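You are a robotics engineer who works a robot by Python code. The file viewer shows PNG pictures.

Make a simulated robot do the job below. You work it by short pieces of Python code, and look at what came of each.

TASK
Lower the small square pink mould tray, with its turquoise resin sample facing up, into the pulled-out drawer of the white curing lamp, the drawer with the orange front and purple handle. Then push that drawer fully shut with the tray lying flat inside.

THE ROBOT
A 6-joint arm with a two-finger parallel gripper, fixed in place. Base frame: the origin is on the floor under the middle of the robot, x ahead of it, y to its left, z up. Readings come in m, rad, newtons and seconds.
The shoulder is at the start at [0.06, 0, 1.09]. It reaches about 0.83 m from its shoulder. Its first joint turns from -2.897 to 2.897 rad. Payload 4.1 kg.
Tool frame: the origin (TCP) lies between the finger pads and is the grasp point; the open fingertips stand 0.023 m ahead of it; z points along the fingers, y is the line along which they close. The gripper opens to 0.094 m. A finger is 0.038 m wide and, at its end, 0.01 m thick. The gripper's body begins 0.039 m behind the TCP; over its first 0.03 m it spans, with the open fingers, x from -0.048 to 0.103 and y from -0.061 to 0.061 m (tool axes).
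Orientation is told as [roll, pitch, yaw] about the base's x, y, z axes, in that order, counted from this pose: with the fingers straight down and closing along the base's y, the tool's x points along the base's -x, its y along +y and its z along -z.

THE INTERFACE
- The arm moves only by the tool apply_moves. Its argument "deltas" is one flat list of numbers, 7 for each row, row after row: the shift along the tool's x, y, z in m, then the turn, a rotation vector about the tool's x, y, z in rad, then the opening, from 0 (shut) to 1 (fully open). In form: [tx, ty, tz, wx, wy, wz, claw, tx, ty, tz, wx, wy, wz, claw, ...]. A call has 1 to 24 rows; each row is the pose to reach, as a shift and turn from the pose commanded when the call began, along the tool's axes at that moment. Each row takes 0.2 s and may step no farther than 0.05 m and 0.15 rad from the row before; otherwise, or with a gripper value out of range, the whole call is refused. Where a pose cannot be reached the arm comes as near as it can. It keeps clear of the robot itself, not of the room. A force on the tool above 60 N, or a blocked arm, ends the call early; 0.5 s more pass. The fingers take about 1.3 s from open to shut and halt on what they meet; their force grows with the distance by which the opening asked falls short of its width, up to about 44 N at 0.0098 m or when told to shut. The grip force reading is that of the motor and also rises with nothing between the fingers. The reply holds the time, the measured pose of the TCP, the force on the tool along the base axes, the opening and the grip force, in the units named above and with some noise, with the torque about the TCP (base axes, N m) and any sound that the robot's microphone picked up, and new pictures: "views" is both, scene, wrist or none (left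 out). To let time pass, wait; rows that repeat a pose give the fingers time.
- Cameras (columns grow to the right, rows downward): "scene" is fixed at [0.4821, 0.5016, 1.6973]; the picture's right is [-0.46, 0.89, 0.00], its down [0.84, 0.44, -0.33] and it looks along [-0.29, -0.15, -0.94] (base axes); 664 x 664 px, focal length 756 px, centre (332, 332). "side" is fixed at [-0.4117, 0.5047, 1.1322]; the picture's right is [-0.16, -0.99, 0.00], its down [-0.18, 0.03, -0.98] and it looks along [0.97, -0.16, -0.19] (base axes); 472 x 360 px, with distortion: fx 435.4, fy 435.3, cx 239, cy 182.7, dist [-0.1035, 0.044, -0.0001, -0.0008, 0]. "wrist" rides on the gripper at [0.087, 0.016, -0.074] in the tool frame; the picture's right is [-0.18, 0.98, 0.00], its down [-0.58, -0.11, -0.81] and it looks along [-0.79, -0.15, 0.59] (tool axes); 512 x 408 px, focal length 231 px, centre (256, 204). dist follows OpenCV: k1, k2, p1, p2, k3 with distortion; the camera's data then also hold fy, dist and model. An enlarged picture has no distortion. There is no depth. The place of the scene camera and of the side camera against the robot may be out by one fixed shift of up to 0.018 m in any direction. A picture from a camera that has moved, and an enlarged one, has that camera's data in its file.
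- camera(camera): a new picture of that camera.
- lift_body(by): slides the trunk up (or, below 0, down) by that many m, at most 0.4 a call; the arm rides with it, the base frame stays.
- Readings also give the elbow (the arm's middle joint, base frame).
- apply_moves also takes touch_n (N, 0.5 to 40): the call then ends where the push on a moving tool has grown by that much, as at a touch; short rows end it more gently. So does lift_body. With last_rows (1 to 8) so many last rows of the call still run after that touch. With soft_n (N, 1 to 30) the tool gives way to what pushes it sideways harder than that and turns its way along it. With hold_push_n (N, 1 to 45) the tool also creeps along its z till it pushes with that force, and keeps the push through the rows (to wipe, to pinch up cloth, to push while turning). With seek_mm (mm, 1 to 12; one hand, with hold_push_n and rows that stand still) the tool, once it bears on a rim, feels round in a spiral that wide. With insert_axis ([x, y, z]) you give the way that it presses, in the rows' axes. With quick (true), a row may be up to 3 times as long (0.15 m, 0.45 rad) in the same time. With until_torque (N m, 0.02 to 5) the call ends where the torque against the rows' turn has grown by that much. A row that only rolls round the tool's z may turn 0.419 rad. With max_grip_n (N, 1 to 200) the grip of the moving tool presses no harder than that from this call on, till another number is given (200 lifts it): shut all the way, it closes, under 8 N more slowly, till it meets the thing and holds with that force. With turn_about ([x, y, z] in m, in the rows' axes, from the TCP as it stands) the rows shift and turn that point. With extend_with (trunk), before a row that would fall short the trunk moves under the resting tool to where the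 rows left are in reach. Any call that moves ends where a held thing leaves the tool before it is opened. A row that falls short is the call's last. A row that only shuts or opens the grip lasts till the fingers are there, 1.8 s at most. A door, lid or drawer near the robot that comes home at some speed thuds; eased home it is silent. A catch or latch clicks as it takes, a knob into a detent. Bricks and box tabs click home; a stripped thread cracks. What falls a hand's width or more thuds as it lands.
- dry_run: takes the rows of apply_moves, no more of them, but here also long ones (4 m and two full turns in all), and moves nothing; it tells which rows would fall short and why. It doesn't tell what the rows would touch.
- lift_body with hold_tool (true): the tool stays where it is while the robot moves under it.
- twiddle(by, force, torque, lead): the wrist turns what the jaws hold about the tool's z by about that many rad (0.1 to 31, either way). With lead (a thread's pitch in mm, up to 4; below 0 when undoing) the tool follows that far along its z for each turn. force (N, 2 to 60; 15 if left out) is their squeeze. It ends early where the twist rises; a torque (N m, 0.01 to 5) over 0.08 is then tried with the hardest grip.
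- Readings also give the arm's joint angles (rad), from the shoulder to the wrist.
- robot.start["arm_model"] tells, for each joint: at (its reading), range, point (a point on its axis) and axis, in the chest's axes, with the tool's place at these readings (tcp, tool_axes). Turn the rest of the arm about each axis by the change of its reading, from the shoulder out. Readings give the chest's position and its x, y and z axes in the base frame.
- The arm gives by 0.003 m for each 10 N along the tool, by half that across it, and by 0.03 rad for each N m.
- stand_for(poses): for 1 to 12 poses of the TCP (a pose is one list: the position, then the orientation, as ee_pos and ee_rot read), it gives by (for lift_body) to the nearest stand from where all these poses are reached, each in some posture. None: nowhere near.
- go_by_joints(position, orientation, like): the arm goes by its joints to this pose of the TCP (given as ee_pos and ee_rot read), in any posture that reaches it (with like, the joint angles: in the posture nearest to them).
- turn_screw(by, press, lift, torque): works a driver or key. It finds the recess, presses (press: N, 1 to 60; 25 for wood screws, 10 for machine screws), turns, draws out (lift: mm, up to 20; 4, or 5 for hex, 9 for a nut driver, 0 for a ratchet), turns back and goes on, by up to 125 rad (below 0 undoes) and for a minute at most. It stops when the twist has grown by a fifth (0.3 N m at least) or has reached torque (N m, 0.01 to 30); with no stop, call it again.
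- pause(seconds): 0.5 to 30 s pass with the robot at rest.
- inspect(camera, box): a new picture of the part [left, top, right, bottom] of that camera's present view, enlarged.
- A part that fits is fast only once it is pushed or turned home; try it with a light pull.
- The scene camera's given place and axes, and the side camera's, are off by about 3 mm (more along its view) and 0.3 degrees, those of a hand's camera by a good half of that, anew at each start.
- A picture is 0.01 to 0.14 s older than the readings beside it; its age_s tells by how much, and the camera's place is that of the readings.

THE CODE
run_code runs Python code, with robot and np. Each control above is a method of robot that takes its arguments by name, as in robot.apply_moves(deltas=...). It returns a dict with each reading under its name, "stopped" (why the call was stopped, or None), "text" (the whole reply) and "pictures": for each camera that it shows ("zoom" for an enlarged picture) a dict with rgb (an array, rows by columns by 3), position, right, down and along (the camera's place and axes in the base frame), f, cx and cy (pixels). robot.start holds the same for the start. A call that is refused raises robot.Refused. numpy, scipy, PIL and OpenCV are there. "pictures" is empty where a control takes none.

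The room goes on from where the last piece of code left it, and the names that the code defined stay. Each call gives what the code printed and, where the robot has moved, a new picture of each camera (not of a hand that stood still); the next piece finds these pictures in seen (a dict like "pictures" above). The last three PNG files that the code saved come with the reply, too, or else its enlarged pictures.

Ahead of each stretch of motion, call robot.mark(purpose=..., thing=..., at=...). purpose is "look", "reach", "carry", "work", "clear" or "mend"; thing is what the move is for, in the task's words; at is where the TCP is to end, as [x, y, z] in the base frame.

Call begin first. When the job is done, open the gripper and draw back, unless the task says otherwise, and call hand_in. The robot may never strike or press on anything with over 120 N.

Request:
begin()

```text
The code runs in /workdir/runs/start0.
time_s: 0.0
ee_pos: [0.1686, 0.3069, 1.1493]
ee_rot: [0.001, -0.001, 0.001]
force: [-0.4, -0.1, -1.0]
ft_torque: [0.01, 0.03, 0.04]
width: 0.0938
grasp_force: 0.1
joint angles: [-1.23, -0.129, 0.0, 2.04, 0.0, 1.229, 1.229]
elbow: [0.0602, -0.005, 1.4072]
trunk travel left (down, up): [-0.52, 0.07]
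chest position: [-0.0004, 0.0, 1.0901]
chest axes: [[1.0, -0.0002, 0.0], [0.0002, 1.0, -0.0001], [0.0, 0.0001, 1.0]]
at 0 s; pictures: scene, wrist, side
```

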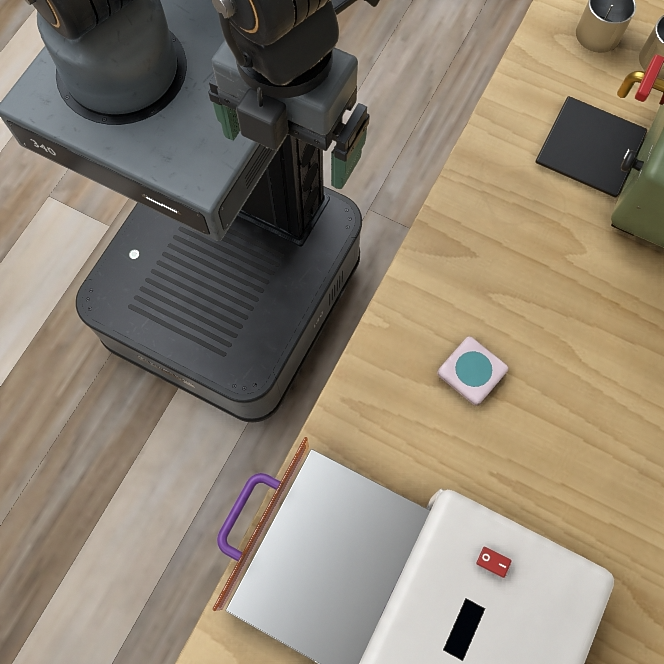

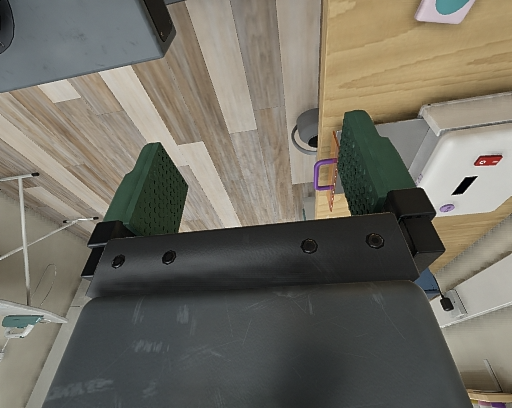

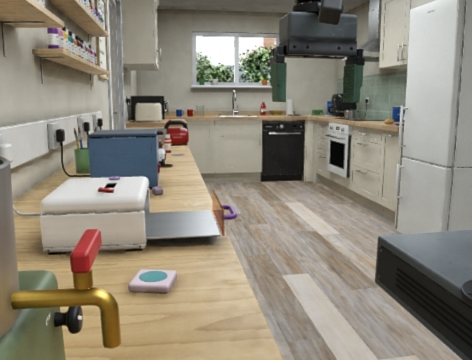

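```python
import json
print({k:v for k,v in robot.start.items() if k not in('pictures',)})
for k,p in robot.start['pictures'].items():
    print(k,{a:b for a,b in p.items() if a!='rgb'})
z1=robot.inspect(camera='scene',box=[420,315,530,425])
z2=robot.inspect(camera='side',box=[110,170,260,300])
z3=robot.inspect(camera='scene',box=[200,414,450,664])
print(z1['text'])
```

```text
{'stopped': None, 'text': 'time_s: 0.0\nee_pos: [0.1686, 0.3069, 1.1493]\nee_rot: [0.001, -0.001, 0.001]\nforce: [-0.4, -0.1, -1.0]\nft_torque: [0.01, 0.03, 0.04]\nwidth: 0.0938\ngrasp_force: 0.1\njoint angles: [-1.23, -0.129, 0.0, 2.04, 0.0, 1.229, 1.229]\nelbow: [0.0602, -0.005, 1.4072]\ntrunk travel left (down, up): [-0.52, 0.07]\nchest position: [-0.0004, 0.0, 1.0901]\nchest axes: [[1.0, -0.0002, 0.0], [0.0002, 1.0, -0.0001], [0.0, 0.0001, 1.0]]', 'time_s': 0.0, 'ee_pos': [0.1686, 0.3069, 1.1493], 'ee_rot': [0.001, -0.001, 0.001], 'force': [-0.4, -0.1, -1.0], 'ft_torque': [0.01, 0.03, 0.04], 'width': 0.0938, 'grasp_force': 0.1, 'joint angles': [-1.23, -0.129, 0.0, 2.04, 0.0, 1.229, 1.229], 'elbow': [0.0602, -0.005, 1.4072], 'trunk travel left (down, up)': [-0.52, 0.07], 'chest position': [-0.0004, 0.0, 1.0901], 'chest axes': [[1.0, -0.0002, 0.0], [0.0002, 1.0, -0.0001], [0.0, 0.0001, 1.0]], 'arm_model': {'at': [-1.23028, -0.12898, 0.0, 2.04029, -0.00035, 1.22941, 1.22958], 'range': [[-2.86234, 2.86234], [-1.46608, 2.05949], [0.0, 0.0], [0.03491, 2.56563], [-2.86234, 2.86234], [-2.00713, 2.00713], [-3.00197, 3.00197]], 'point': [[0.06, -0.0001, -0.1608], [0.06, -0.0001, 0.0001], [0.056, -0.0115, 0.0929], [0.0587, -0.0041, 0.3143], [0.0966, 0.1031, 0.3125], [0.1687, 0.3066, 0.236], [0.1688, 0.3066, 0.166]], 'axis': [[0.0, 0.0001, -1.0], [-0.9426, 0.334, 0.0001], [0.0, 0.0, 0.0], [-0.9426, 0.334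, 0.0001], [0.3148, 0.8885, -0.3339], [-0.9426, 0.3339, -0.0002], [0.0005, 0.0009, -1.0]], 'slides': [False, False, False, False, False, False, False], 'tcp': [0.1688, 0.3067, 0.059], 'tool_axes': [[-1.0, -0.0009, -0.0005], [-0.0009, 1.0, 0.0009], [0.0005, 0.0009, -1.0]]}}
scene {'position': array([0.4821, 0.5016, 1.6973]), 'right': array([-0.4631,  0.8863,  0.    ]), 'down': array([ 0.837 ,  0.4373, -0.329 ]), 'along': array([-0.2916, -0.1524, -0.9443]), 'f': 756.2, 'cx': 332.0, 'cy': 332.0, 'age_s': 0.026}
wrist {'position': array([0.082 , 0.3215, 1.2243]), 'right': array([0.1844, 0.9828, 0.0012]), 'down': array([ 0.5799, -0.1098,  0.8073]), 'along': array([ 0.7936, -0.1482, -0.5901]), 'f': 230.9, 'cx': 256.0, 'cy': 204.0, 'age_s': 0.028}
side {'position': array([-0.4117,  0.5047,  1.1322]), 'right': array([-0.1599, -0.9871,  0.    ]), 'down': array([-0.1837,  0.0298, -0.9825]), 'along': array([ 0.9699, -0.1571, -0.1861]), 'f': 435.4, 'cx': 239.0, 'cy': 182.7, 'fy': 435.3, 'dist': array([-1.035e-01,  4.400e-02, -1.000e-04, -8.000e-04,  0.000e+00]), 'model': 'radial', 'age_s': 0.033}
6.04 times; it has an f, cx and cy of its own
at 0 s; pictures: 002_zoom.png, 003_zoom.png, 004_zoom.png
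```

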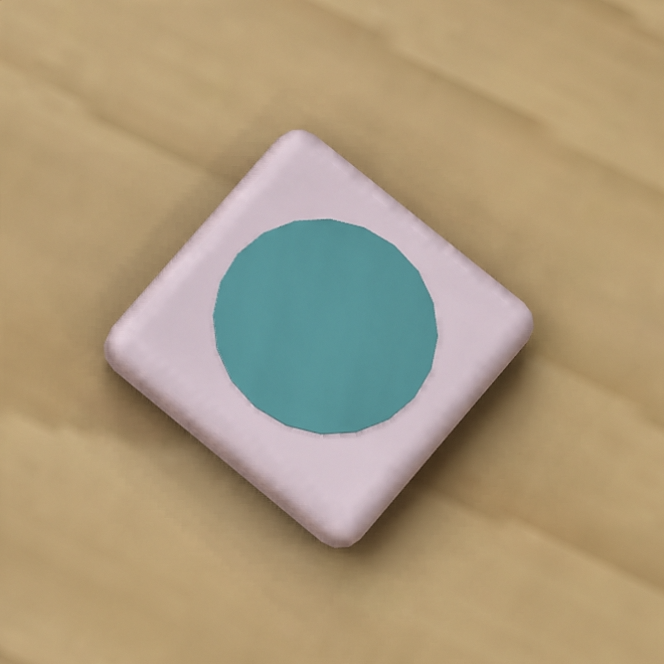

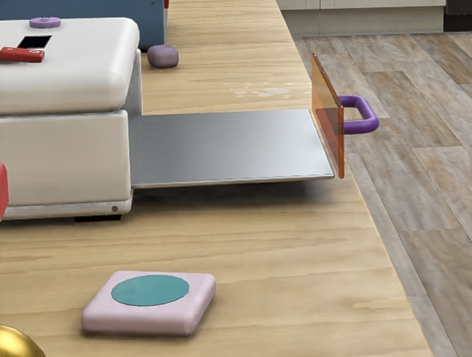

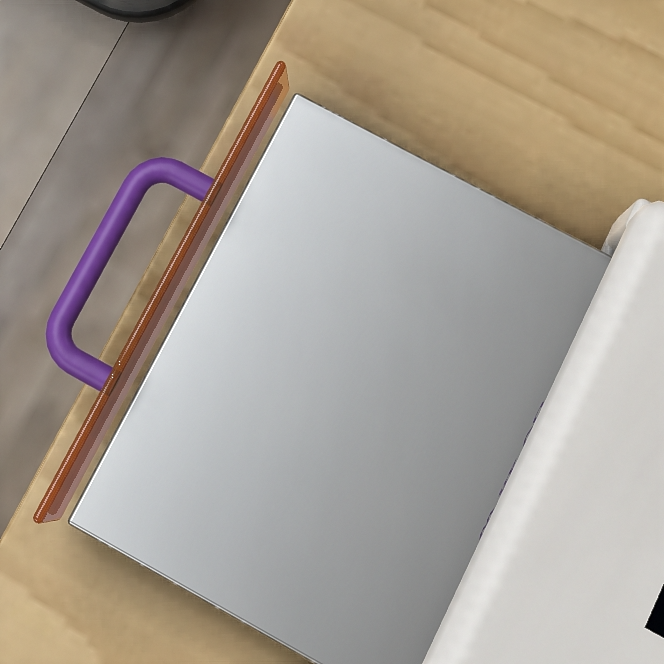

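```python
z4=robot.inspect(camera='side',box=[112,250,192,311])
z5=robot.inspect(camera='side',box=[170,182,250,243])
z6=robot.inspect(camera='wrist',box=[300,80,470,215])
for z in (z1,z2,z3,z4,z5,z6):
    p=z['pictures']['zoom']; print({a:b for a,b in p.items() if a!='rgb'},p['rgb'].shape)
```

```text
{'position': array([0.4821, 0.5016, 1.6973]), 'right': array([-0.4631,  0.8863,  0.    ]), 'down': array([ 0.837 ,  0.4373, -0.329 ]), 'along': array([-0.2916, -0.1524, -0.9443]), 'f': 4564.6, 'cx': -531.2, 'cy': 102.6, 'age_s': 0.026} (664, 664, 3)
{'position': array([-0.4117,  0.5047,  1.1322]), 'right': array([-0.1599, -0.9871,  0.    ]), 'down': array([-0.1837,  0.0298, -0.9825]), 'along': array([ 0.9699, -0.1571, -0.1861]), 'f': 1178.2, 'cx': 384.4, 'cy': 34.7, 'age_s': 0.033} (357, 472, 3)
{'position': array([0.4821, 0.5016, 1.6973]), 'right': array([-0.4631,  0.8863,  0.    ]), 'down': array([ 0.837 ,  0.4373, -0.329 ]), 'along': array([-0.2916, -0.1524, -0.9443]), 'f': 2008.4, 'cx': 350.6, 'cy': -217.8, 'age_s': 0.026} (664, 664, 3)
{'position': array([-0.4117,  0.5047,  1.1322]), 'right': array([-0.1599, -0.9871,  0.    ]), 'down': array([-0.1837,  0.0298, -0.9825]), 'along': array([ 0.9699, -0.1571, -0.1861]), 'f': 2471.8, 'cx': 736.2, 'cy': -383.5, 'age_s': 0.033} (357, 472, 3)
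{'position': array([-0.4117,  0.5047,  1.1322]), 'right': array([-0.1599, -0.9871,  0.    ]), 'down': array([-0.1837,  0.0298, -0.9825]), 'along': array([ 0.9699, -0.1571, -0.1861]), 'f': 2537.4, 'cx': 405.5, 'cy': 3.9, 'age_s': 0.033} (357, 472, 3)
{'position': array([0.082 , 0.3215, 1.2243]), 'right': array([0.1844, 0.9828, 0.0012]), 'down': array([ 0.5799, -0.1098,  0.8073]), 'along': array([ 0.7936, -0.1482, -0.5901]), 'f': 695.5, 'cx': -132.5, 'cy': 374.2, 'age_s': 0.028} (408, 512, 3)
at 0 s; pictures: 005_zoom.png, 006_zoom.png, 007_zoom.png
```

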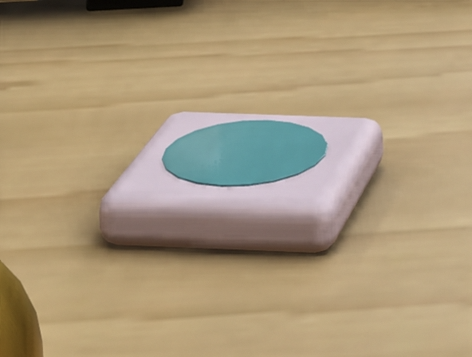

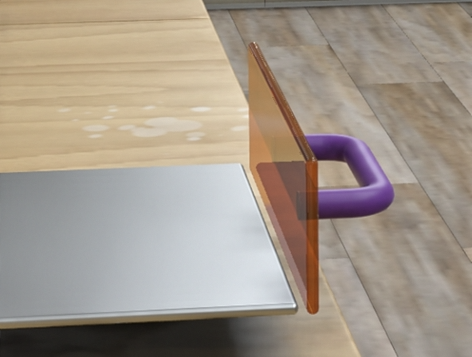

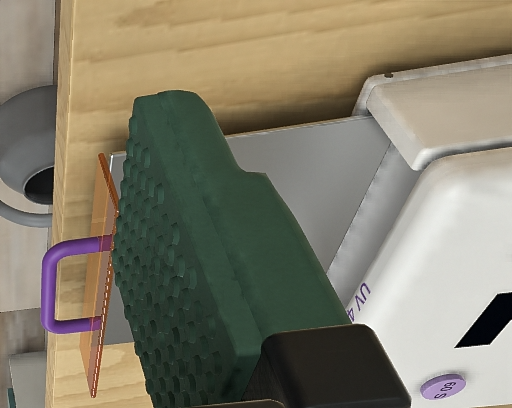

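```python
Z=lambda z:z['pictures']['zoom']
def ray(p,u,v):
    d=p['along']+p['right']*(u-p['cx'])/p['f']+p['down']*(v-p['cy'])/p.get('fy',p['f'])
    return np.array(p['position']),d/np.linalg.norm(d)
def tri(*rs):
    A=np.zeros((3,3));b=np.zeros(3)
    for o,d in rs:
        M=np.eye(3)-np.outer(d,d);A+=M;b+=M@o
    x=np.linalg.solve(A,b)
    return x.round(4),[round(float(np.linalg.norm(np.cross(x-o,d))),4) for o,d in rs]
def onz(p,u,v,z):
    o,d=ray(p,u,v);return (o+d*(z-o[2])/d[2]).round(4)
def proj(p,x):
    d=np.array(x)-p['position'];a=d@p['along']
    return np.array([p['cx']+p['f']*(d@p['right'])/a,p['cy']+p['f']*(d@p['down'])/a]).round(1)
print('resin',tri(ray(Z(z1),325.5,326),ray(Z(z4),245,152)))
print('plate near front corner',tri(ray(Z(z3),296,94),ray(Z(z5),297,306)),tri(ray(Z(z3),296,94),ray(Z(z6),111,153)),tri(ray(Z(z5),297,306),ray(Z(z6),111,153)))
print('plate far front corner',tri(ray(Z(z3),69,522),ray(Z(z5),243,164)))
print('front top near',tri(ray(Z(z3),281,63),ray(Z(z5),312,160)),tri(ray(Z(z3),281,63),ray(Z(z6),117,211)))
print('front top far',tri(ray(Z(z3),37,520),ray(Z(z5),252,42)),tri(ray(Z(z3),37,520),ray(Z(z6),93,397)),tri(ray(Z(z5),252,42),ray(Z(z6),93,397)))
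print('handle near corner',tri(ray(Z(z3),148,172),ray(Z(z5),380,197)),tri(ray(Z(z3),148,172),ray(Z(z6),53,252)))
print('handle far corner',tri(ray(Z(z3),60,345),ray(Z(z5),353,149)),tri(ray(Z(z3),60,345),ray(Z(z6),51,324)))
z7=robot.inspect(camera='wrist',box=[405,0,490,68])
z8=robot.inspect(camera='side',box=[90,165,200,260])
z9=robot.inspect(camera='scene',box=[360,464,560,664])
```

```text
resin (array([0.195 , 0.5325, 0.8805]), [0.0009, 0.0009])
plate near front corner (array([0.3608, 0.4139, 0.8871]), [0.0007, 0.0007]) (array([0.3586, 0.4141, 0.8778]), [0.0021, 0.0021]) (array([0.3492, 0.4144, 0.8898]), [0.0017, 0.0017])
plate far front corner (array([0.5442, 0.4138, 0.8874]), [0.0001, 0.0001])
front top near (array([0.3602, 0.4086, 0.935 ]), [0.0009, 0.0009]) (array([0.3584, 0.408 , 0.9273]), [0.0013, 0.0013])
front top far (array([0.5452, 0.4091, 0.9355]), [0.0006, 0.0006]) (array([0.5456, 0.4087, 0.9254]), [0.0015, 0.0015]) (array([0.5294, 0.4091, 0.9372]), [0.0026, 0.0026])
handle near corner (array([0.4175, 0.3788, 0.9063]), [0.0004, 0.0004]) (array([0.4159, 0.3791, 0.8956]), [0.0024, 0.0024])
handle far corner (array([0.4896, 0.3796, 0.9052]), [0.0012, 0.0012]) (array([0.4894, 0.3806, 0.8949]), [0.0015, 0.0015])
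at 0 s; pictures: 008_zoom.png, 009_zoom.png, 010_zoom.png
```

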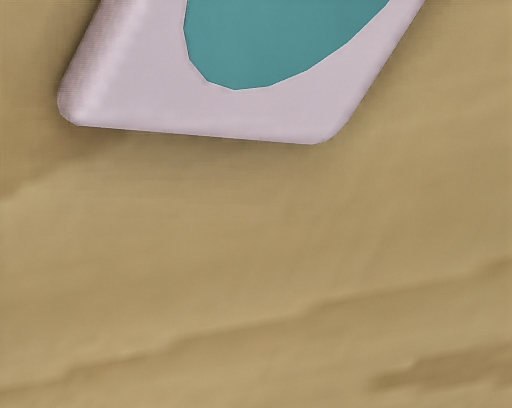

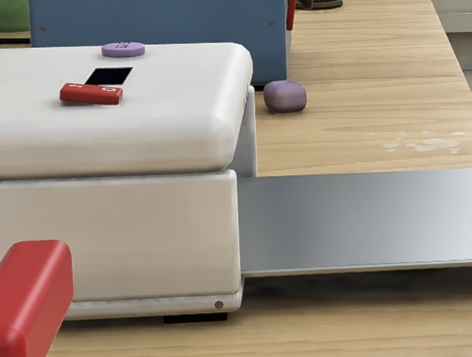

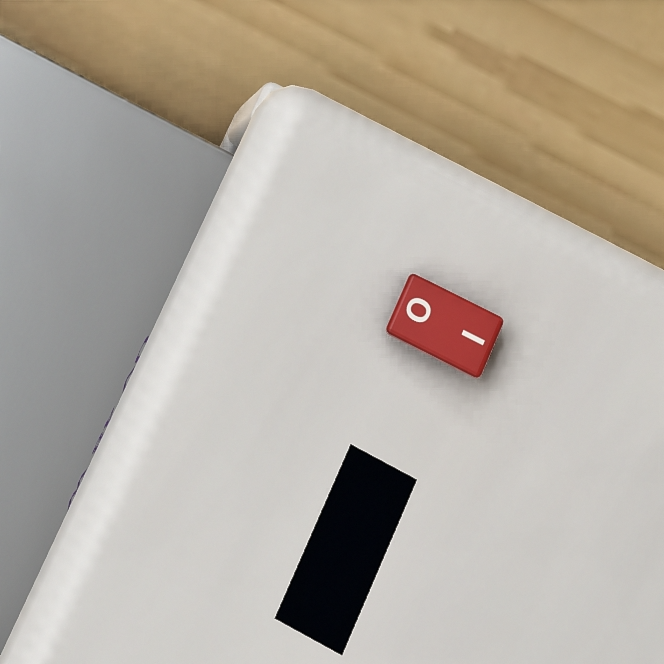

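```python
z10=robot.inspect(camera='side',box=[260,30,380,121])
z11=robot.inspect(camera='scene',box=[200,40,380,220])
from scipy.spatial.transform import Rotation as Ro
R0=np.diag([-1.,1,-1])
def Rof(rpy): return Ro.from_euler('xyz',rpy).as_matrix()@R0
P0=np.array(robot.start['ee_pos']);Rs=Rof(robot.start['ee_rot'])
from PIL import Image,ImageDraw
for nm,z in(('a',z10),('b',z11)):
    im=Image.fromarray(Z(z)['rgb']).resize((Z(z)['rgb'].shape[1]*2,Z(z)['rgb'].shape[0]*2),Image.LANCZOS);d=ImageDraw.Draw(im)
    for s in(-1,1):
      for yy in (0.047,0.057):
        for xx in(-0.019,0,0.019):
            q=proj(Z(z),P0+Rs@[xx,s*yy,0.023])*2
            d.ellipse([q[0]-2,q[1]-2,q[0]+2,q[1]+2],fill='red')
    im.save(nm+'.png')
```

```text
at 0 s; pictures: a.png, b.png
```

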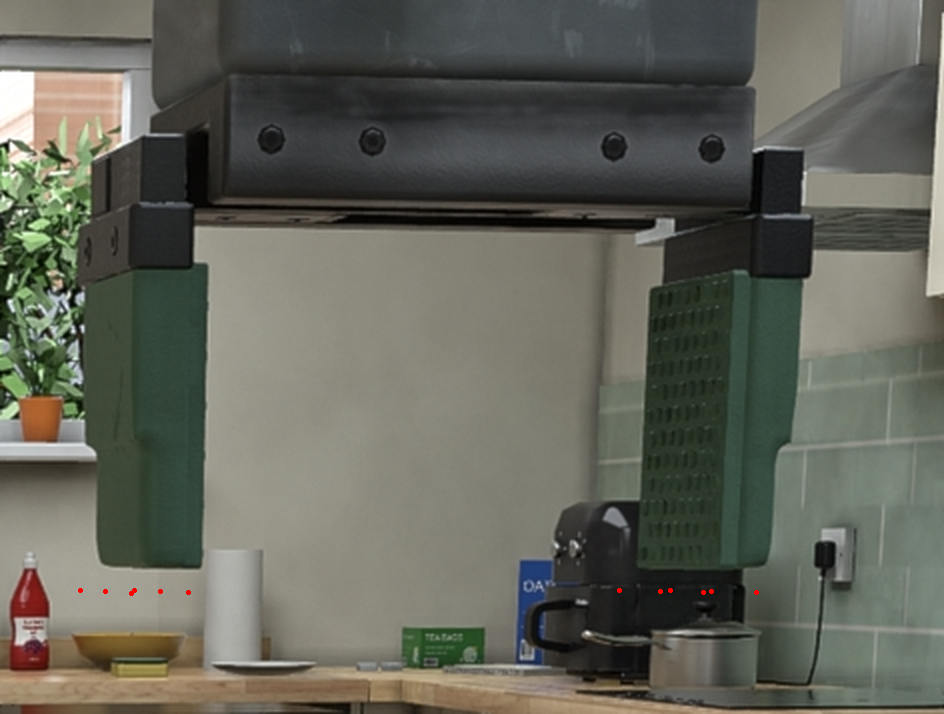

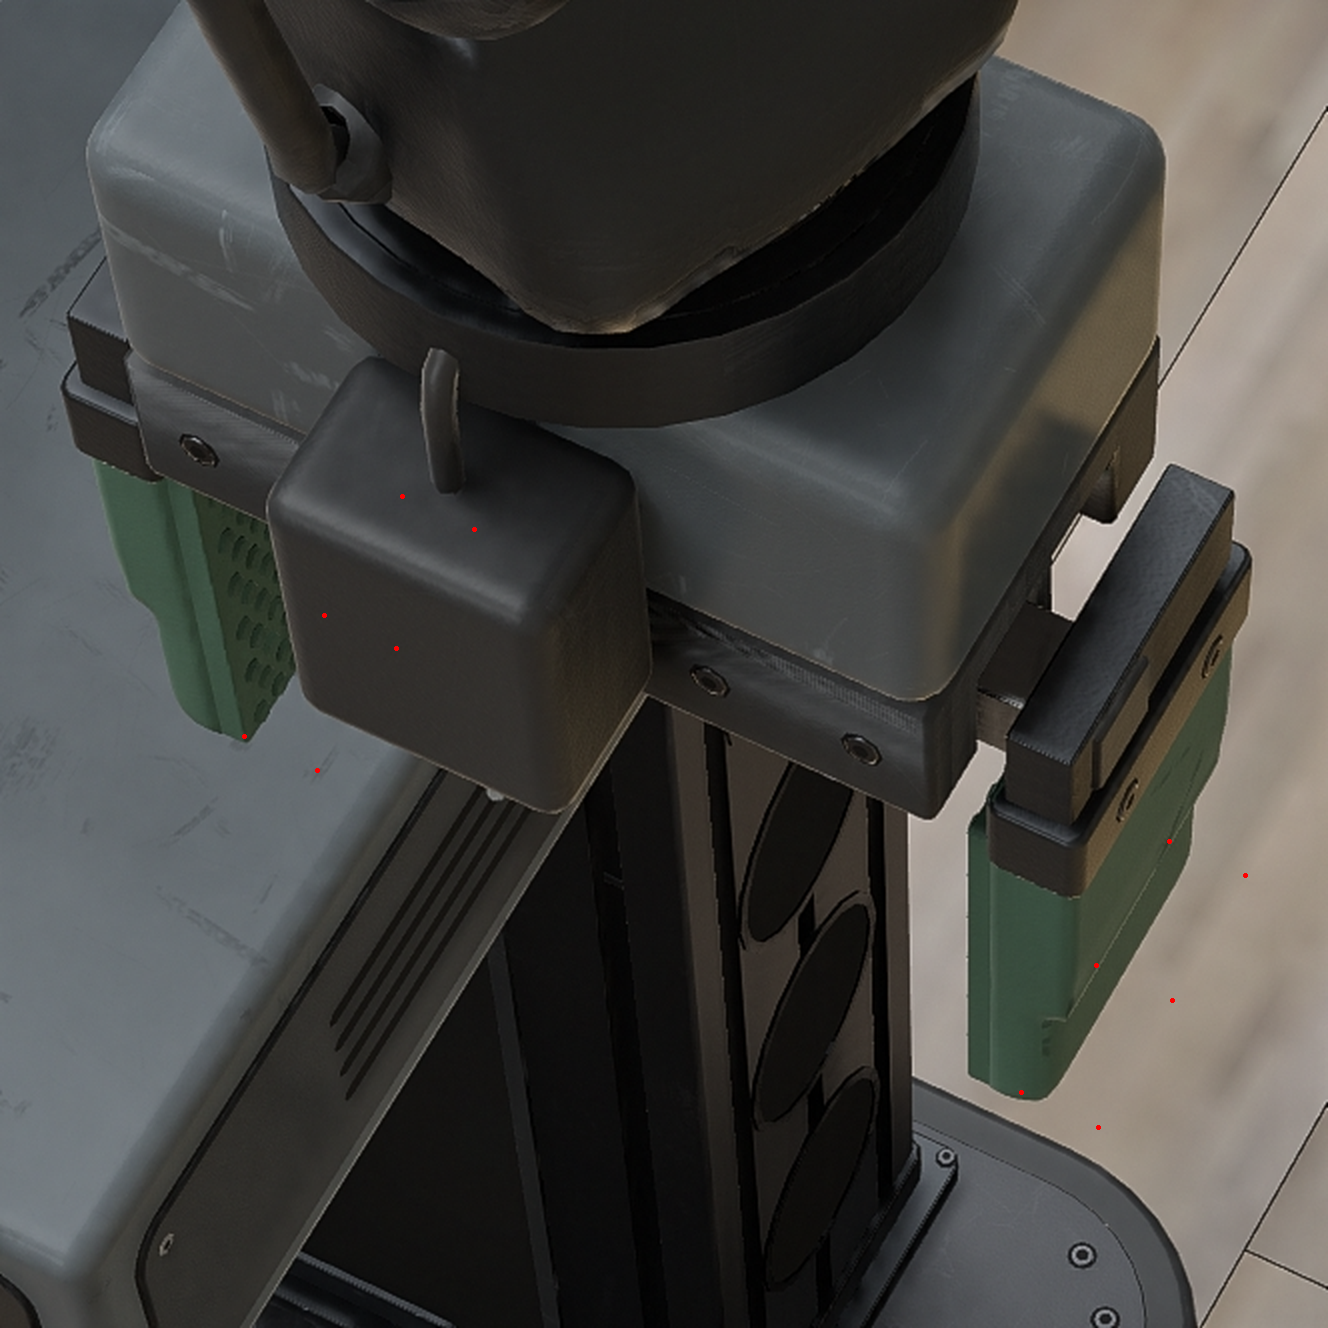

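```python
import cv2
p=Z(z1);rgb=p['rgb'].astype(int)
m=((rgb[...,2]>rgb[...,1]-4)&(rgb[...,2]>70)).astype(np.uint8)
m=cv2.morphologyEx(m,cv2.MORPH_CLOSE,np.ones((7,7),np.uint8))
c=max(cv2.findContours(m,cv2.RETR_EXTERNAL,cv2.CHAIN_APPROX_NONE)[0],key=cv2.contourArea)[:,0]
pts=np.array([onz(p,u,v,0.8735)[:2] for u,v in c],np.float32)
print('tray rect',cv2.minAreaRect(pts*1000))
t=((rgb[...,1]-rgb[...,0])>30).astype(np.uint8)
c=max(cv2.findContours(t,cv2.RETR_EXTERNAL,cv2.CHAIN_APPROX_NONE)[0],key=cv2.contourArea)[:,0]
pts=np.array([onz(p,u,v,0.8805)[:2] for u,v in c],np.float32)
print('resin',cv2.fitEllipse(pts*1000))
def onx(p,u,v,x):
    o,d=ray(p,u,v);return (o+d*(x-o[0])/d[0]).round(4)
print('tray near face',onx(Z(z4),215,200,0.169),onx(Z(z4),215,249,0.1665))
print('plate meets lamp',onz(Z(z3),610,256,0.887),onz(Z(z8),241,272,0.887))
print('lamp side wall front top/bot',onx(Z(z8),237,172,0.347),onx(Z(z8),241,309,0.347),'foot',onx(Z(z8),226,321,0.357))
print('lamp lid front edge',onz(Z(z9),233,155,0.95),onz(Z(z9),5,648,0.95))
print('display',tri(ray(Z(z9),351,445),ray(Z(z8),122,85)),tri(ray(Z(z9),275,618),ray(Z(z8),133,67)))
print('handle outer',onz(Z(z3),124,185,0.9055),onz(Z(z3),49,322,0.9055),'inner',onz(Z(z3),147,191,0.9055))
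print('counter edge',onz(Z(z3),293,0,0.866),onz(Z(z3),0,562,0.866))
print(robot.stand_for(poses=[[0.192,0.536,0.885,0,0,1.36],[0.45,0.48,0.905,0,0,1.571],[0.45,0.33,0.91,0,-0.6,1.571],[0.45,0.51,0.91,0,-0.6,1.571]])['text'])
```

```text
tray rect ((194.6617889404297, 531.18115234375), (59.27635192871094, 61.29096221923828), 75.8744888305664)
resin ((194.92431640625, 531.4777221679688), (41.174583435058594, 41.28556442260742), 94.69341278076172)
tray near face [0.169  0.5398 0.8794] [0.1665 0.5402 0.8678]
plate meets lamp [0.36   0.5533 0.887 ] [0.3609 0.5513 0.887 ]
lamp side wall front top/bot [0.347  0.5503 0.9408] [0.347  0.5511 0.8729] foot [0.357  0.5591 0.8638]
lamp lid front edge [0.3695 0.5499 0.95  ] [0.5182 0.5507 0.95  ]
display (array([0.4277, 0.6107, 0.9686]), [0.0003, 0.0003]) (array([0.4771, 0.6106, 0.9687]), [0.0003, 0.0003])
handle outer [0.4261 0.3725 0.9055] [0.4843 0.3728 0.9055] inner [0.4239 0.3816 0.9055]
counter edge [0.323 0.391 0.866] [0.5707 0.3951 0.866 ]
by: 0.0
at 0 s; pictures: scene, wrist, side
```

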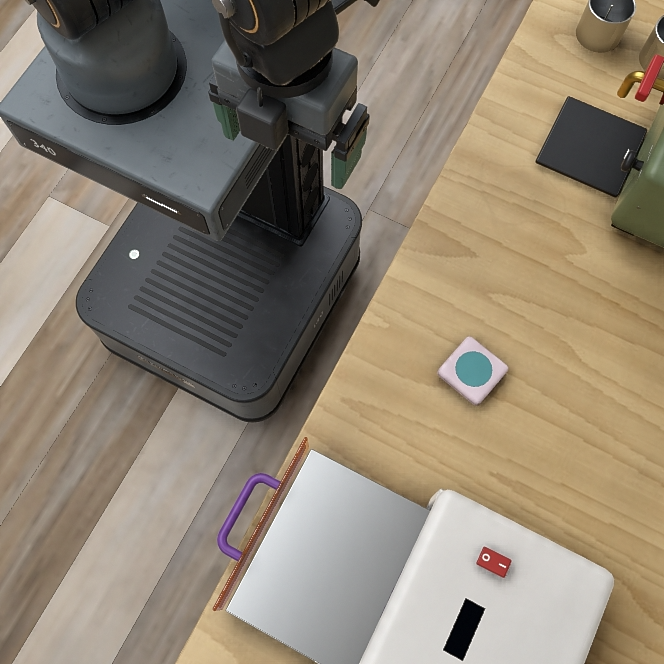

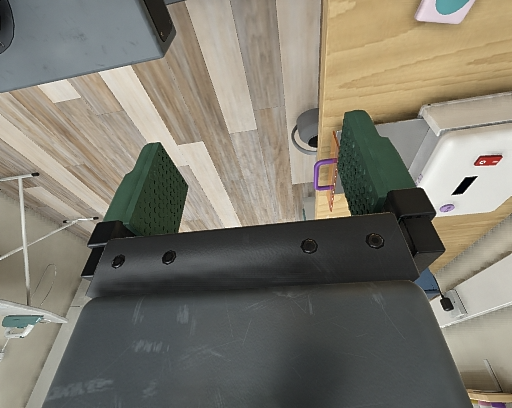

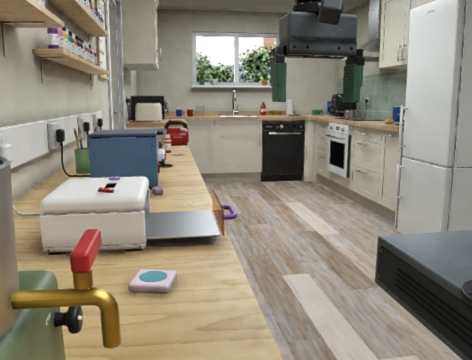

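```python
from scipy.spatial.transform import Slerp
from math import comb
cmd={'p':P0.copy(),'R':Rof([0,0,0])}
def rows_for(poses,claws):
    out=[]
    for (p_,R_),c_ in zip(poses,claws):
        out+=list(cmd['R'].T@(np.array(p_)-cmd['p']))+list(Ro.from_matrix(cmd['R'].T@R_).as_rotvec())+[float(c_)]
    return [float(x) for x in out]
def path(ctrl,R1,n,ease=True):
    C=np.array([cmd['p']]+[np.array(c,float) for c in ctrl]);k=len(C)-1
    u=np.linspace(0,1,400)
    B=sum(comb(k,i)*(u**i*(1-u)**(k-i))[:,None]*C[i] for i in range(k+1))
    L=np.r_[0,np.cumsum(np.linalg.norm(np.diff(B,axis=0),axis=1))]
    t=np.arange(1,n+1)/n
    s=(3*t**2-2*t**3) if ease else t
    sl=Slerp([0,1],Ro.from_matrix([cmd['R'],R1]))
    return [(np.array([np.interp(si*L[-1],L,B[:,j]) for j in range(3)]),sl(min(si,1)).as_matrix()) for si in s]
def run(poses,claw,dry=False,**kw):
    claws=claw if hasattr(claw,'__len__') else [claw]*len(poses)
    d=rows_for(poses,claws)
    if dry: return robot.dry_run(deltas=d)
    r=robot.apply_moves(deltas=d,**kw)
    if r['stopped'] is None: cmd['p'],cmd['R']=np.array(poses[-1][0]),poses[-1][1]
    else: cmd['p']=np.array(r['ee_pos'])
    print(r['text']);return r
Rg=Rof([0,0,np.radians(76)])
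ps=path([[0.192,0.535,1.10],[0.192,0.535,0.945]],Rg,15)
dr=run(ps,1,dry=True);print(dr['text'])
```

```text
every row is in reach
at 0 s; pictures: scene, wrist, side
```

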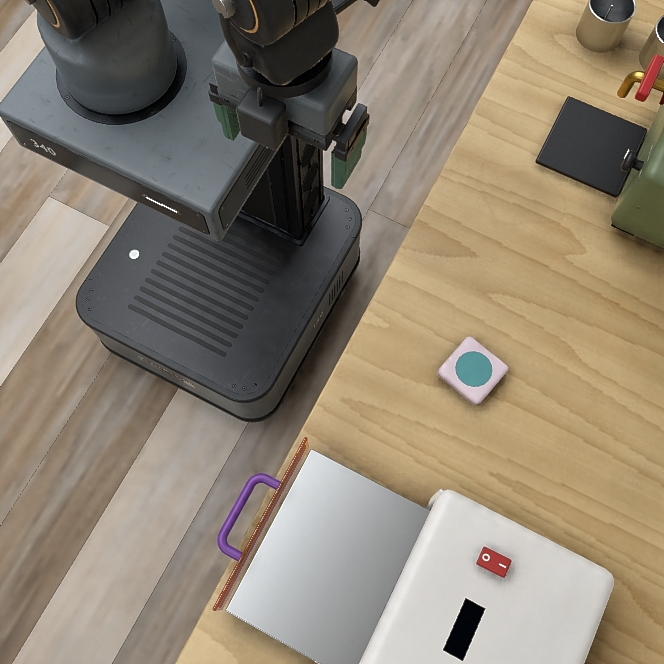

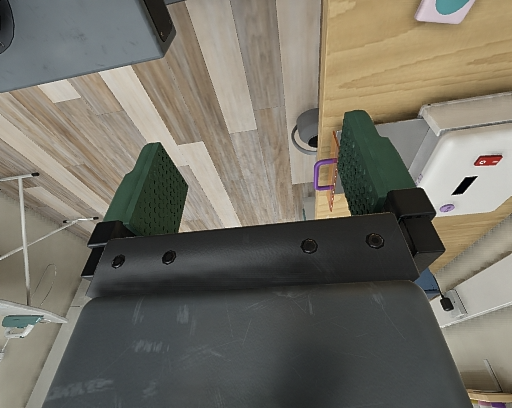

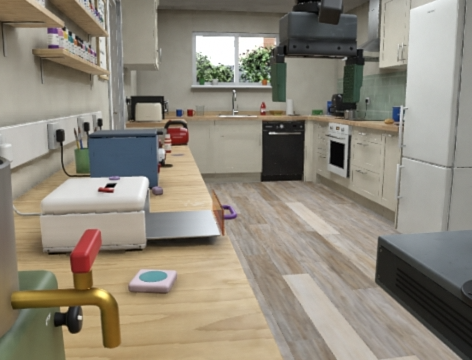

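```python
ps=path([[0.192,0.535,1.10],[0.192,0.535,0.925]],Rg,15)
robot.mark(purpose='reach',thing='pink mould tray',at=[0.192,0.535,0.886])
r=run(ps,1)
za=robot.inspect(camera='side',box=[95,215,215,306])
zb=robot.inspect(camera='wrist',box=[130,20,380,219])
```

```text
time_s: 3.5
ee_pos: [0.1917, 0.5358, 0.9249]
ee_rot: [0.002, -0.001, 1.331]
force: [-0.1, -0.5, -0.6]
ft_torque: [-0.01, 0.03, 0.03]
width: 0.0938
grasp_force: 0.0
joint angles: [-1.328, 0.846, 0.0, 1.354, 0.003, 0.941, -0.002]
elbow: [0.1223, 0.2465, 1.2701]
joints allow a turn about the tool's z of: [2.967, -2.967]
trunk travel left (down, up): [-0.52, 0.07]
chest position: [-0.0004, 0.0, 1.0901]
chest axes: [[1.0, 0.0, -0.0001], [0.0, 1.0, -0.0001], [0.0001, 0.0001, 1.0]]
at 3 s; pictures: scene, wrist, side, 018_zoom.png, 019_zoom.png
```

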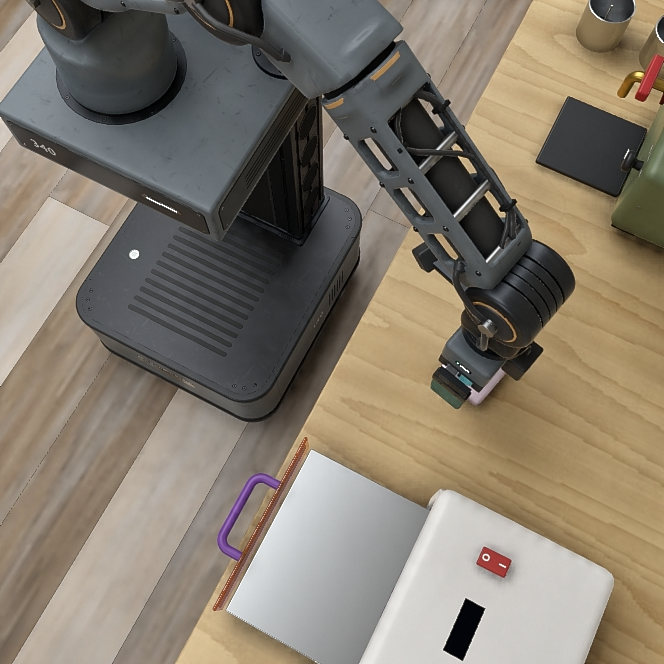

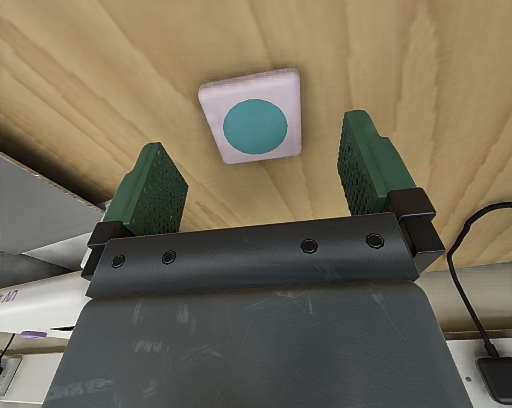

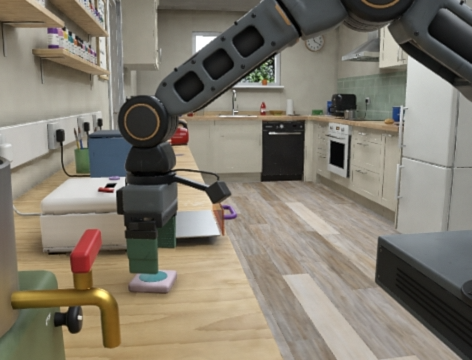

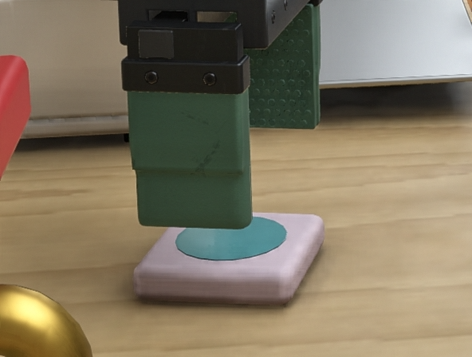

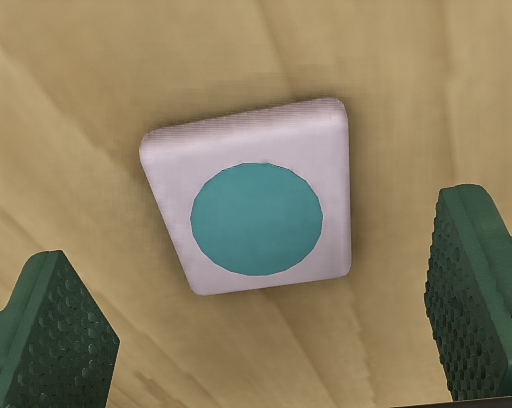

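```python
def resin_fit(p,zs):
    rgb=p['rgb'].astype(int)
    t=((rgb[...,1]-rgb[...,0])>25)&((rgb[...,2]-rgb[...,0])>30)
    c=max(cv2.findContours(t.astype(np.uint8),cv2.RETR_EXTERNAL,cv2.CHAIN_APPROX_NONE)[0],key=cv2.contourArea)[:,0]
    for z in zs:
        pts=np.array([onz(p,u,v,z)[:2] for u,v in c],np.float32)
        print(z,cv2.fitEllipse(pts*1000))
resin_fit(Z(zb),[0.87,0.873,0.876,0.88])
for z in (0.873,):
    a=onz(Z(zb),205,295,z);b=onz(Z(zb),343,276,z);print(a,b,np.degrees(np.arctan2(*(a-b)[1::-1])))
    a=onz(Z(zb),141,165,z);b=onz(Z(zb),190,286,z);print(a,b,np.degrees(np.arctan2(*(b-a)[1::-1])))
    a=onz(Z(zb),348,125,z);b=onz(Z(zb),351,267,z);print(a,b,np.degrees(np.arctan2(*(b-a)[1::-1])))
Pm=np.array(r['ee_pos']);Rm=Rof(r['ee_rot'])
for q in ([-.019,.057,.023],[.019,.057,.023],[.019,.047,.023],[.019,-.047,.023]): print(q,proj(Z(za),Pm+Rm@q))
print(Z(za)['f'])
# the first wrist picture
p=Z(z7)
for z in(0.87,0.873,0.876,0.88): print(z,[onz(p,u,v,z)[:2] for u,v in((184,24),(189,58),(207,82),(235,90),(271,86),(308,70),(346,44),(387,2))])
```

```text
0.87 ((194.1036834716797, 540.9188232421875), (41.594486236572266, 41.69179916381836), 116.60131072998047)
0.873 ((193.1983184814453, 538.9384765625), (40.628997802734375, 40.72629928588867), 120.98157501220703)
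0.876 ((192.28775024414062, 536.9532470703125), (39.671966552734375, 39.75893783569336), 116.43130493164062)
0.88 ((191.07850646972656, 534.3178100585938), (38.376644134521484, 38.47837829589844), 121.30390930175781)
[0.2228 0.5587 0.873 ] [0.1742 0.5708 0.873 ] -13.980751204877656
[0.2143 0.5076 0.873 ] [0.2255 0.5526 0.873 ] 76.02368933397308
[0.1584 0.521  0.873 ] [0.1706 0.568  0.873 ] 75.44862354384048
[-0.019, 0.057, 0.023] [120.8 247. ]
[0.019, 0.057, 0.023] [230.2 250.7]
[0.019, 0.047, 0.023] [238.1 239. ]
[0.019, -0.047, 0.023] [301.5 145.8]
1668.3
0.87 [array([0.2016, 0.517 ]), array([0.2076, 0.5203]), array([0.2125, 0.5255]), array([0.215 , 0.5318]), array([0.2156, 0.5387]), array([0.2142, 0.5448]), array([0.211 , 0.5502]), array([0.2052, 0.5548])]
0.873 [array([0.2005, 0.5153]), array([0.2065, 0.5186]), array([0.2114, 0.5238]), array([0.2139, 0.53  ]), array([0.2145, 0.5368]), array([0.213 , 0.5429]), array([0.2099, 0.5483]), array([0.2042, 0.5528])]
0.876 [array([0.1995, 0.5137]), array([0.2055, 0.5169]), array([0.2103, 0.5221]), array([0.2127, 0.5282]), array([0.2134, 0.535 ]), array([0.2119, 0.541 ]), array([0.2088, 0.5463]), array([0.2032, 0.5508])]
0.88 [array([0.1982, 0.5114]), array([0.204 , 0.5146]), array([0.2088, 0.5198]), array([0.2112, 0.5258]), array([0.2119, 0.5326]), array([0.2104, 0.5385]), array([0.2073, 0.5438]), array([0.2018, 0.5482])]
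at 3 s; pictures: none, as the robot has not moved
```

```python
robot.mark(purpose='reach',thing='pink mould tray',at=[0.1933,0.5385,0.8835])
Rg=Rof([0,0,np.radians(75.7)])
ps=path([[0.1935,0.538,0.91],[0.1935,0.538,0.8835]],Rg,7)
r=run(ps,list(np.linspace(0.96,0.82,7)),touch_n=5)
if r['stopped'] is None:
    r=run([(cmd['p'],cmd['R'])],0.0,max_grip_n=15)
za=robot.inspect(camera='side',box=[105,235,205,311])
```

```text
time_s: 5.7
ee_pos: [0.1942, 0.5388, 0.8834]
ee_rot: [0.002, -0.002, 1.32]
force: [0.4, 0.6, -0.8]
ft_torque: [-0.01, 0.0, -0.01]
width: 0.0768
grasp_force: 0.1
joint angles: [-1.326, 0.932, 0.0, 1.332, 0.003, 0.878, 0.005]
elbow: [0.1239, 0.2638, 1.247]
joints allow a turn about the tool's z of: [2.967, -2.967]
trunk travel left (down, up): [-0.52, 0.07]
chest position: [-0.0004, 0.0002, 1.0901]
chest axes: [[1.0, 0.0, 0.0], [0.0, 1.0, -0.0003], [0.0, 0.0003, 1.0]]
time_s: 7.5
ee_pos: [0.1938, 0.5386, 0.8831]
ee_rot: [0.0, -0.002, 1.32]
force: [0.5, -1.5, 0.8]
mean force: [-0.01, -0.25, 0.43]
ft_torque: [0.05, 0.02, -0.03]
width: 0.0592
grasp_force: 13.2
joint angles: [-1.328, 0.932, 0.0, 1.332, 0.0, 0.878, 0.009]
elbow: [0.1249, 0.2659, 1.2479]
joints allow a turn about the tool's z of: [2.967, -2.967]
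trunk travel left (down, up): [-0.52, 0.07]
chest position: [-0.0004, 0.0001, 1.0901]
chest axes: [[1.0, 0.0, 0.0], [0.0, 1.0, -0.0001], [0.0, 0.0001, 1.0]]
at 8 s; pictures: scene, wrist, side, 023_zoom.png
```

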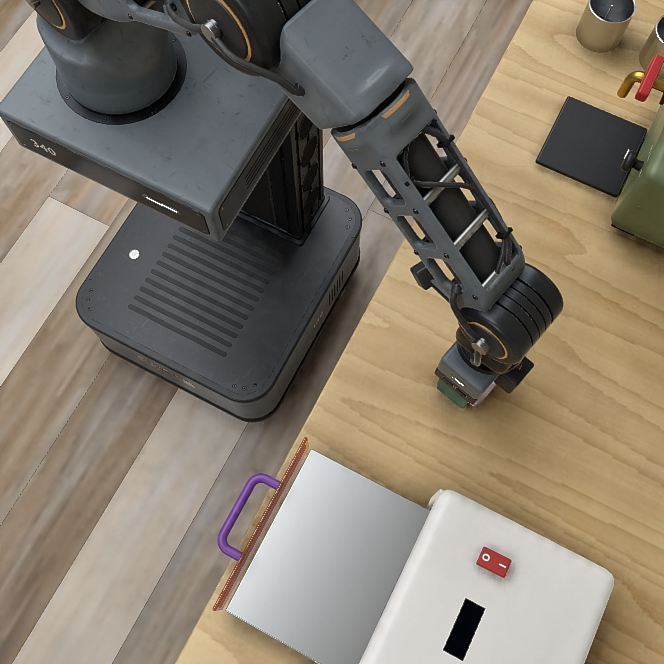

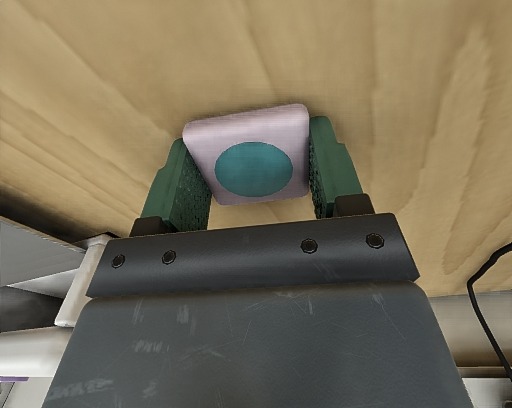

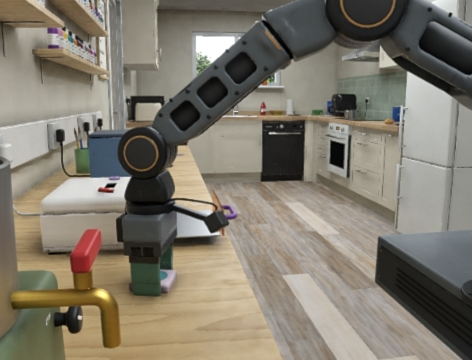

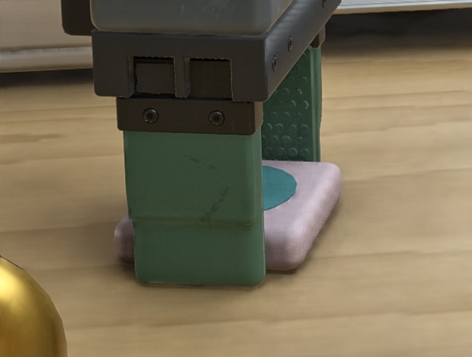

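```python
Rd=Rof([0,0,np.pi/2])
ps=path([[0.1935,0.535,0.99],[0.24,0.455,0.975],[0.451,0.485,1.0],[0.451,0.488,0.925]],Rd,15)
for p_,_ in ps: print(p_.round(3))
assert all(p_[1]<0.505 and p_[2]>0.92 for p_,_ in ps if p_[0]>0.26)
dr=run(ps,0,dry=True);print(dr['text'])
assert 'every row' in dr['text']
robot.mark(purpose='carry',thing='pink mould tray',at=[0.451,0.488,0.9055])
r=run(ps,0)
za=robot.inspect(camera='side',box=[125,160,255,259])
```

```text
[0.194 0.538 0.888]
[0.194 0.537 0.9  ]
[0.197 0.533 0.919]
[0.205 0.525 0.94 ]
[0.224 0.512 0.959]
[0.251 0.5   0.97 ]
[0.283 0.491 0.975]
[0.317 0.486 0.977]
[0.351 0.483 0.976]
[0.383 0.482 0.972]
[0.411 0.483 0.965]
[0.433 0.485 0.955]
[0.447 0.487 0.941]
[0.451 0.488 0.929]
[0.451 0.488 0.925]
every row is in reach
time_s: 10.9
ee_pos: [0.4499, 0.4888, 0.9248]
ee_rot: [0.001, 0.002, 1.566]
force: [-0.1, 0.0, -0.3]
ft_torque: [-0.01, -0.03, 0.02]
width: 0.0591
grasp_force: 12.5
joint angles: [-0.895, 1.133, 0.0, 0.808, 0.0, 1.203, -0.672]
elbow: [0.243, 0.2313, 1.1908]
joints allow a turn about the tool's z of: [3.665, -2.269]
trunk travel left (down, up): [-0.52, 0.07]
chest position: [-0.0003, 0.0002, 1.0901]
chest axes: [[1.0, 0.0, -0.0001], [0.0, 1.0, -0.0002], [0.0001, 0.0002, 1.0]]
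at 11 s; pictures: scene, wrist, side, 027_zoom.png
```

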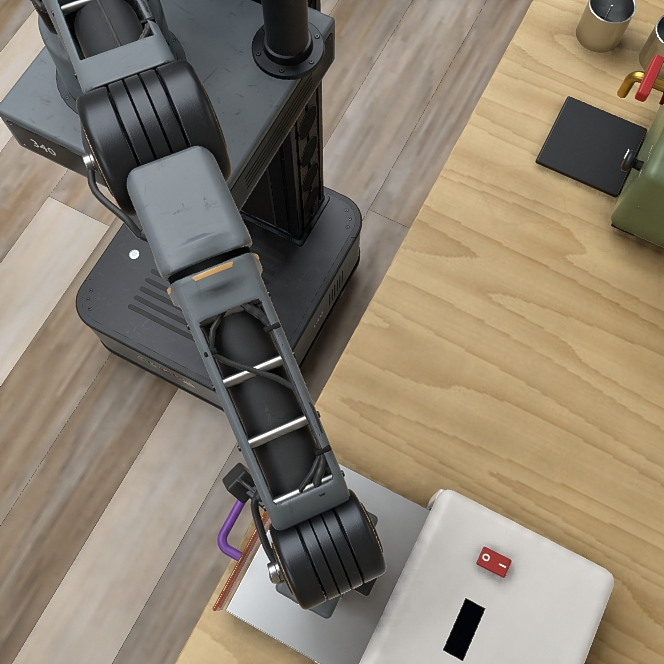

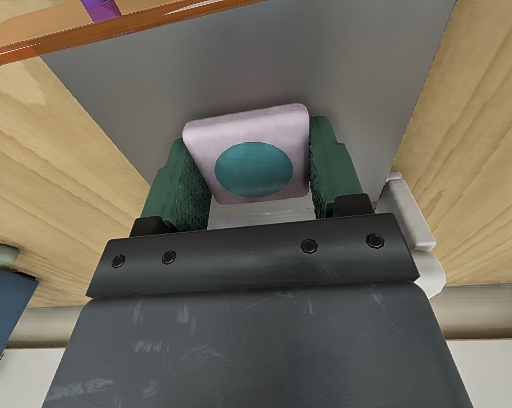

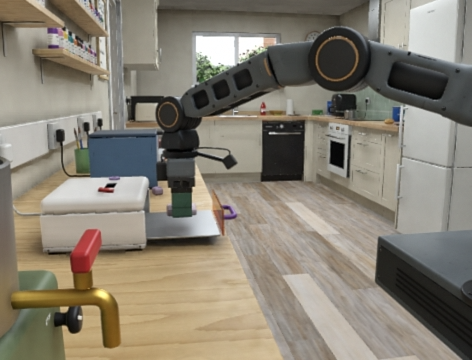

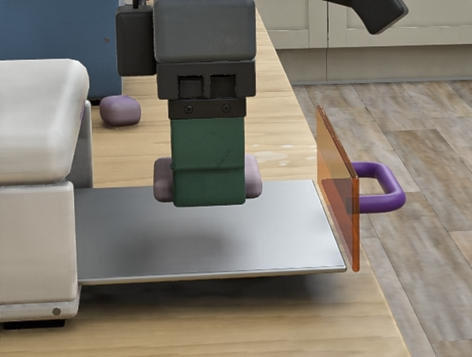

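```python
zs=[0.921,0.916,0.912,0.909,0.907,0.9058,0.9048,0.9038,0.9028,0.9018,0.9008,0.8998]
r=run([(np.array([0.451,0.488,z]),Rd) for z in zs],0,touch_n=2.5)
za=robot.inspect(camera='side',box=[140,180,240,256])
```

```text
time_s: 13.4
ee_pos: [0.4514, 0.489, 0.9044]
ee_rot: [0.001, 0.0, 1.566]
force: [0.0, 0.1, 0.6]
ft_torque: [0.03, 0.05, -0.04]
width: 0.0591
grasp_force: 13.0
joint angles: [-0.897, 1.171, 0.0, 0.794, 0.0, 1.176, -0.67]
elbow: [0.2471, 0.2339, 1.1796]
joints allow a turn about the tool's z of: [3.665, -2.269]
trunk travel left (down, up): [-0.52, 0.07]
chest position: [-0.0004, 0.0001, 1.0901]
chest axes: [[1.0, 0.0, 0.0], [0.0, 1.0, -0.0002], [0.0, 0.0002, 1.0]]
stopped in row 10: the force on the tool changed by as much as was asked; the commanded pose now lies on the row's line, as far along as the tool got
at 13 s; pictures: scene, wrist, side, 030_zoom.png
```

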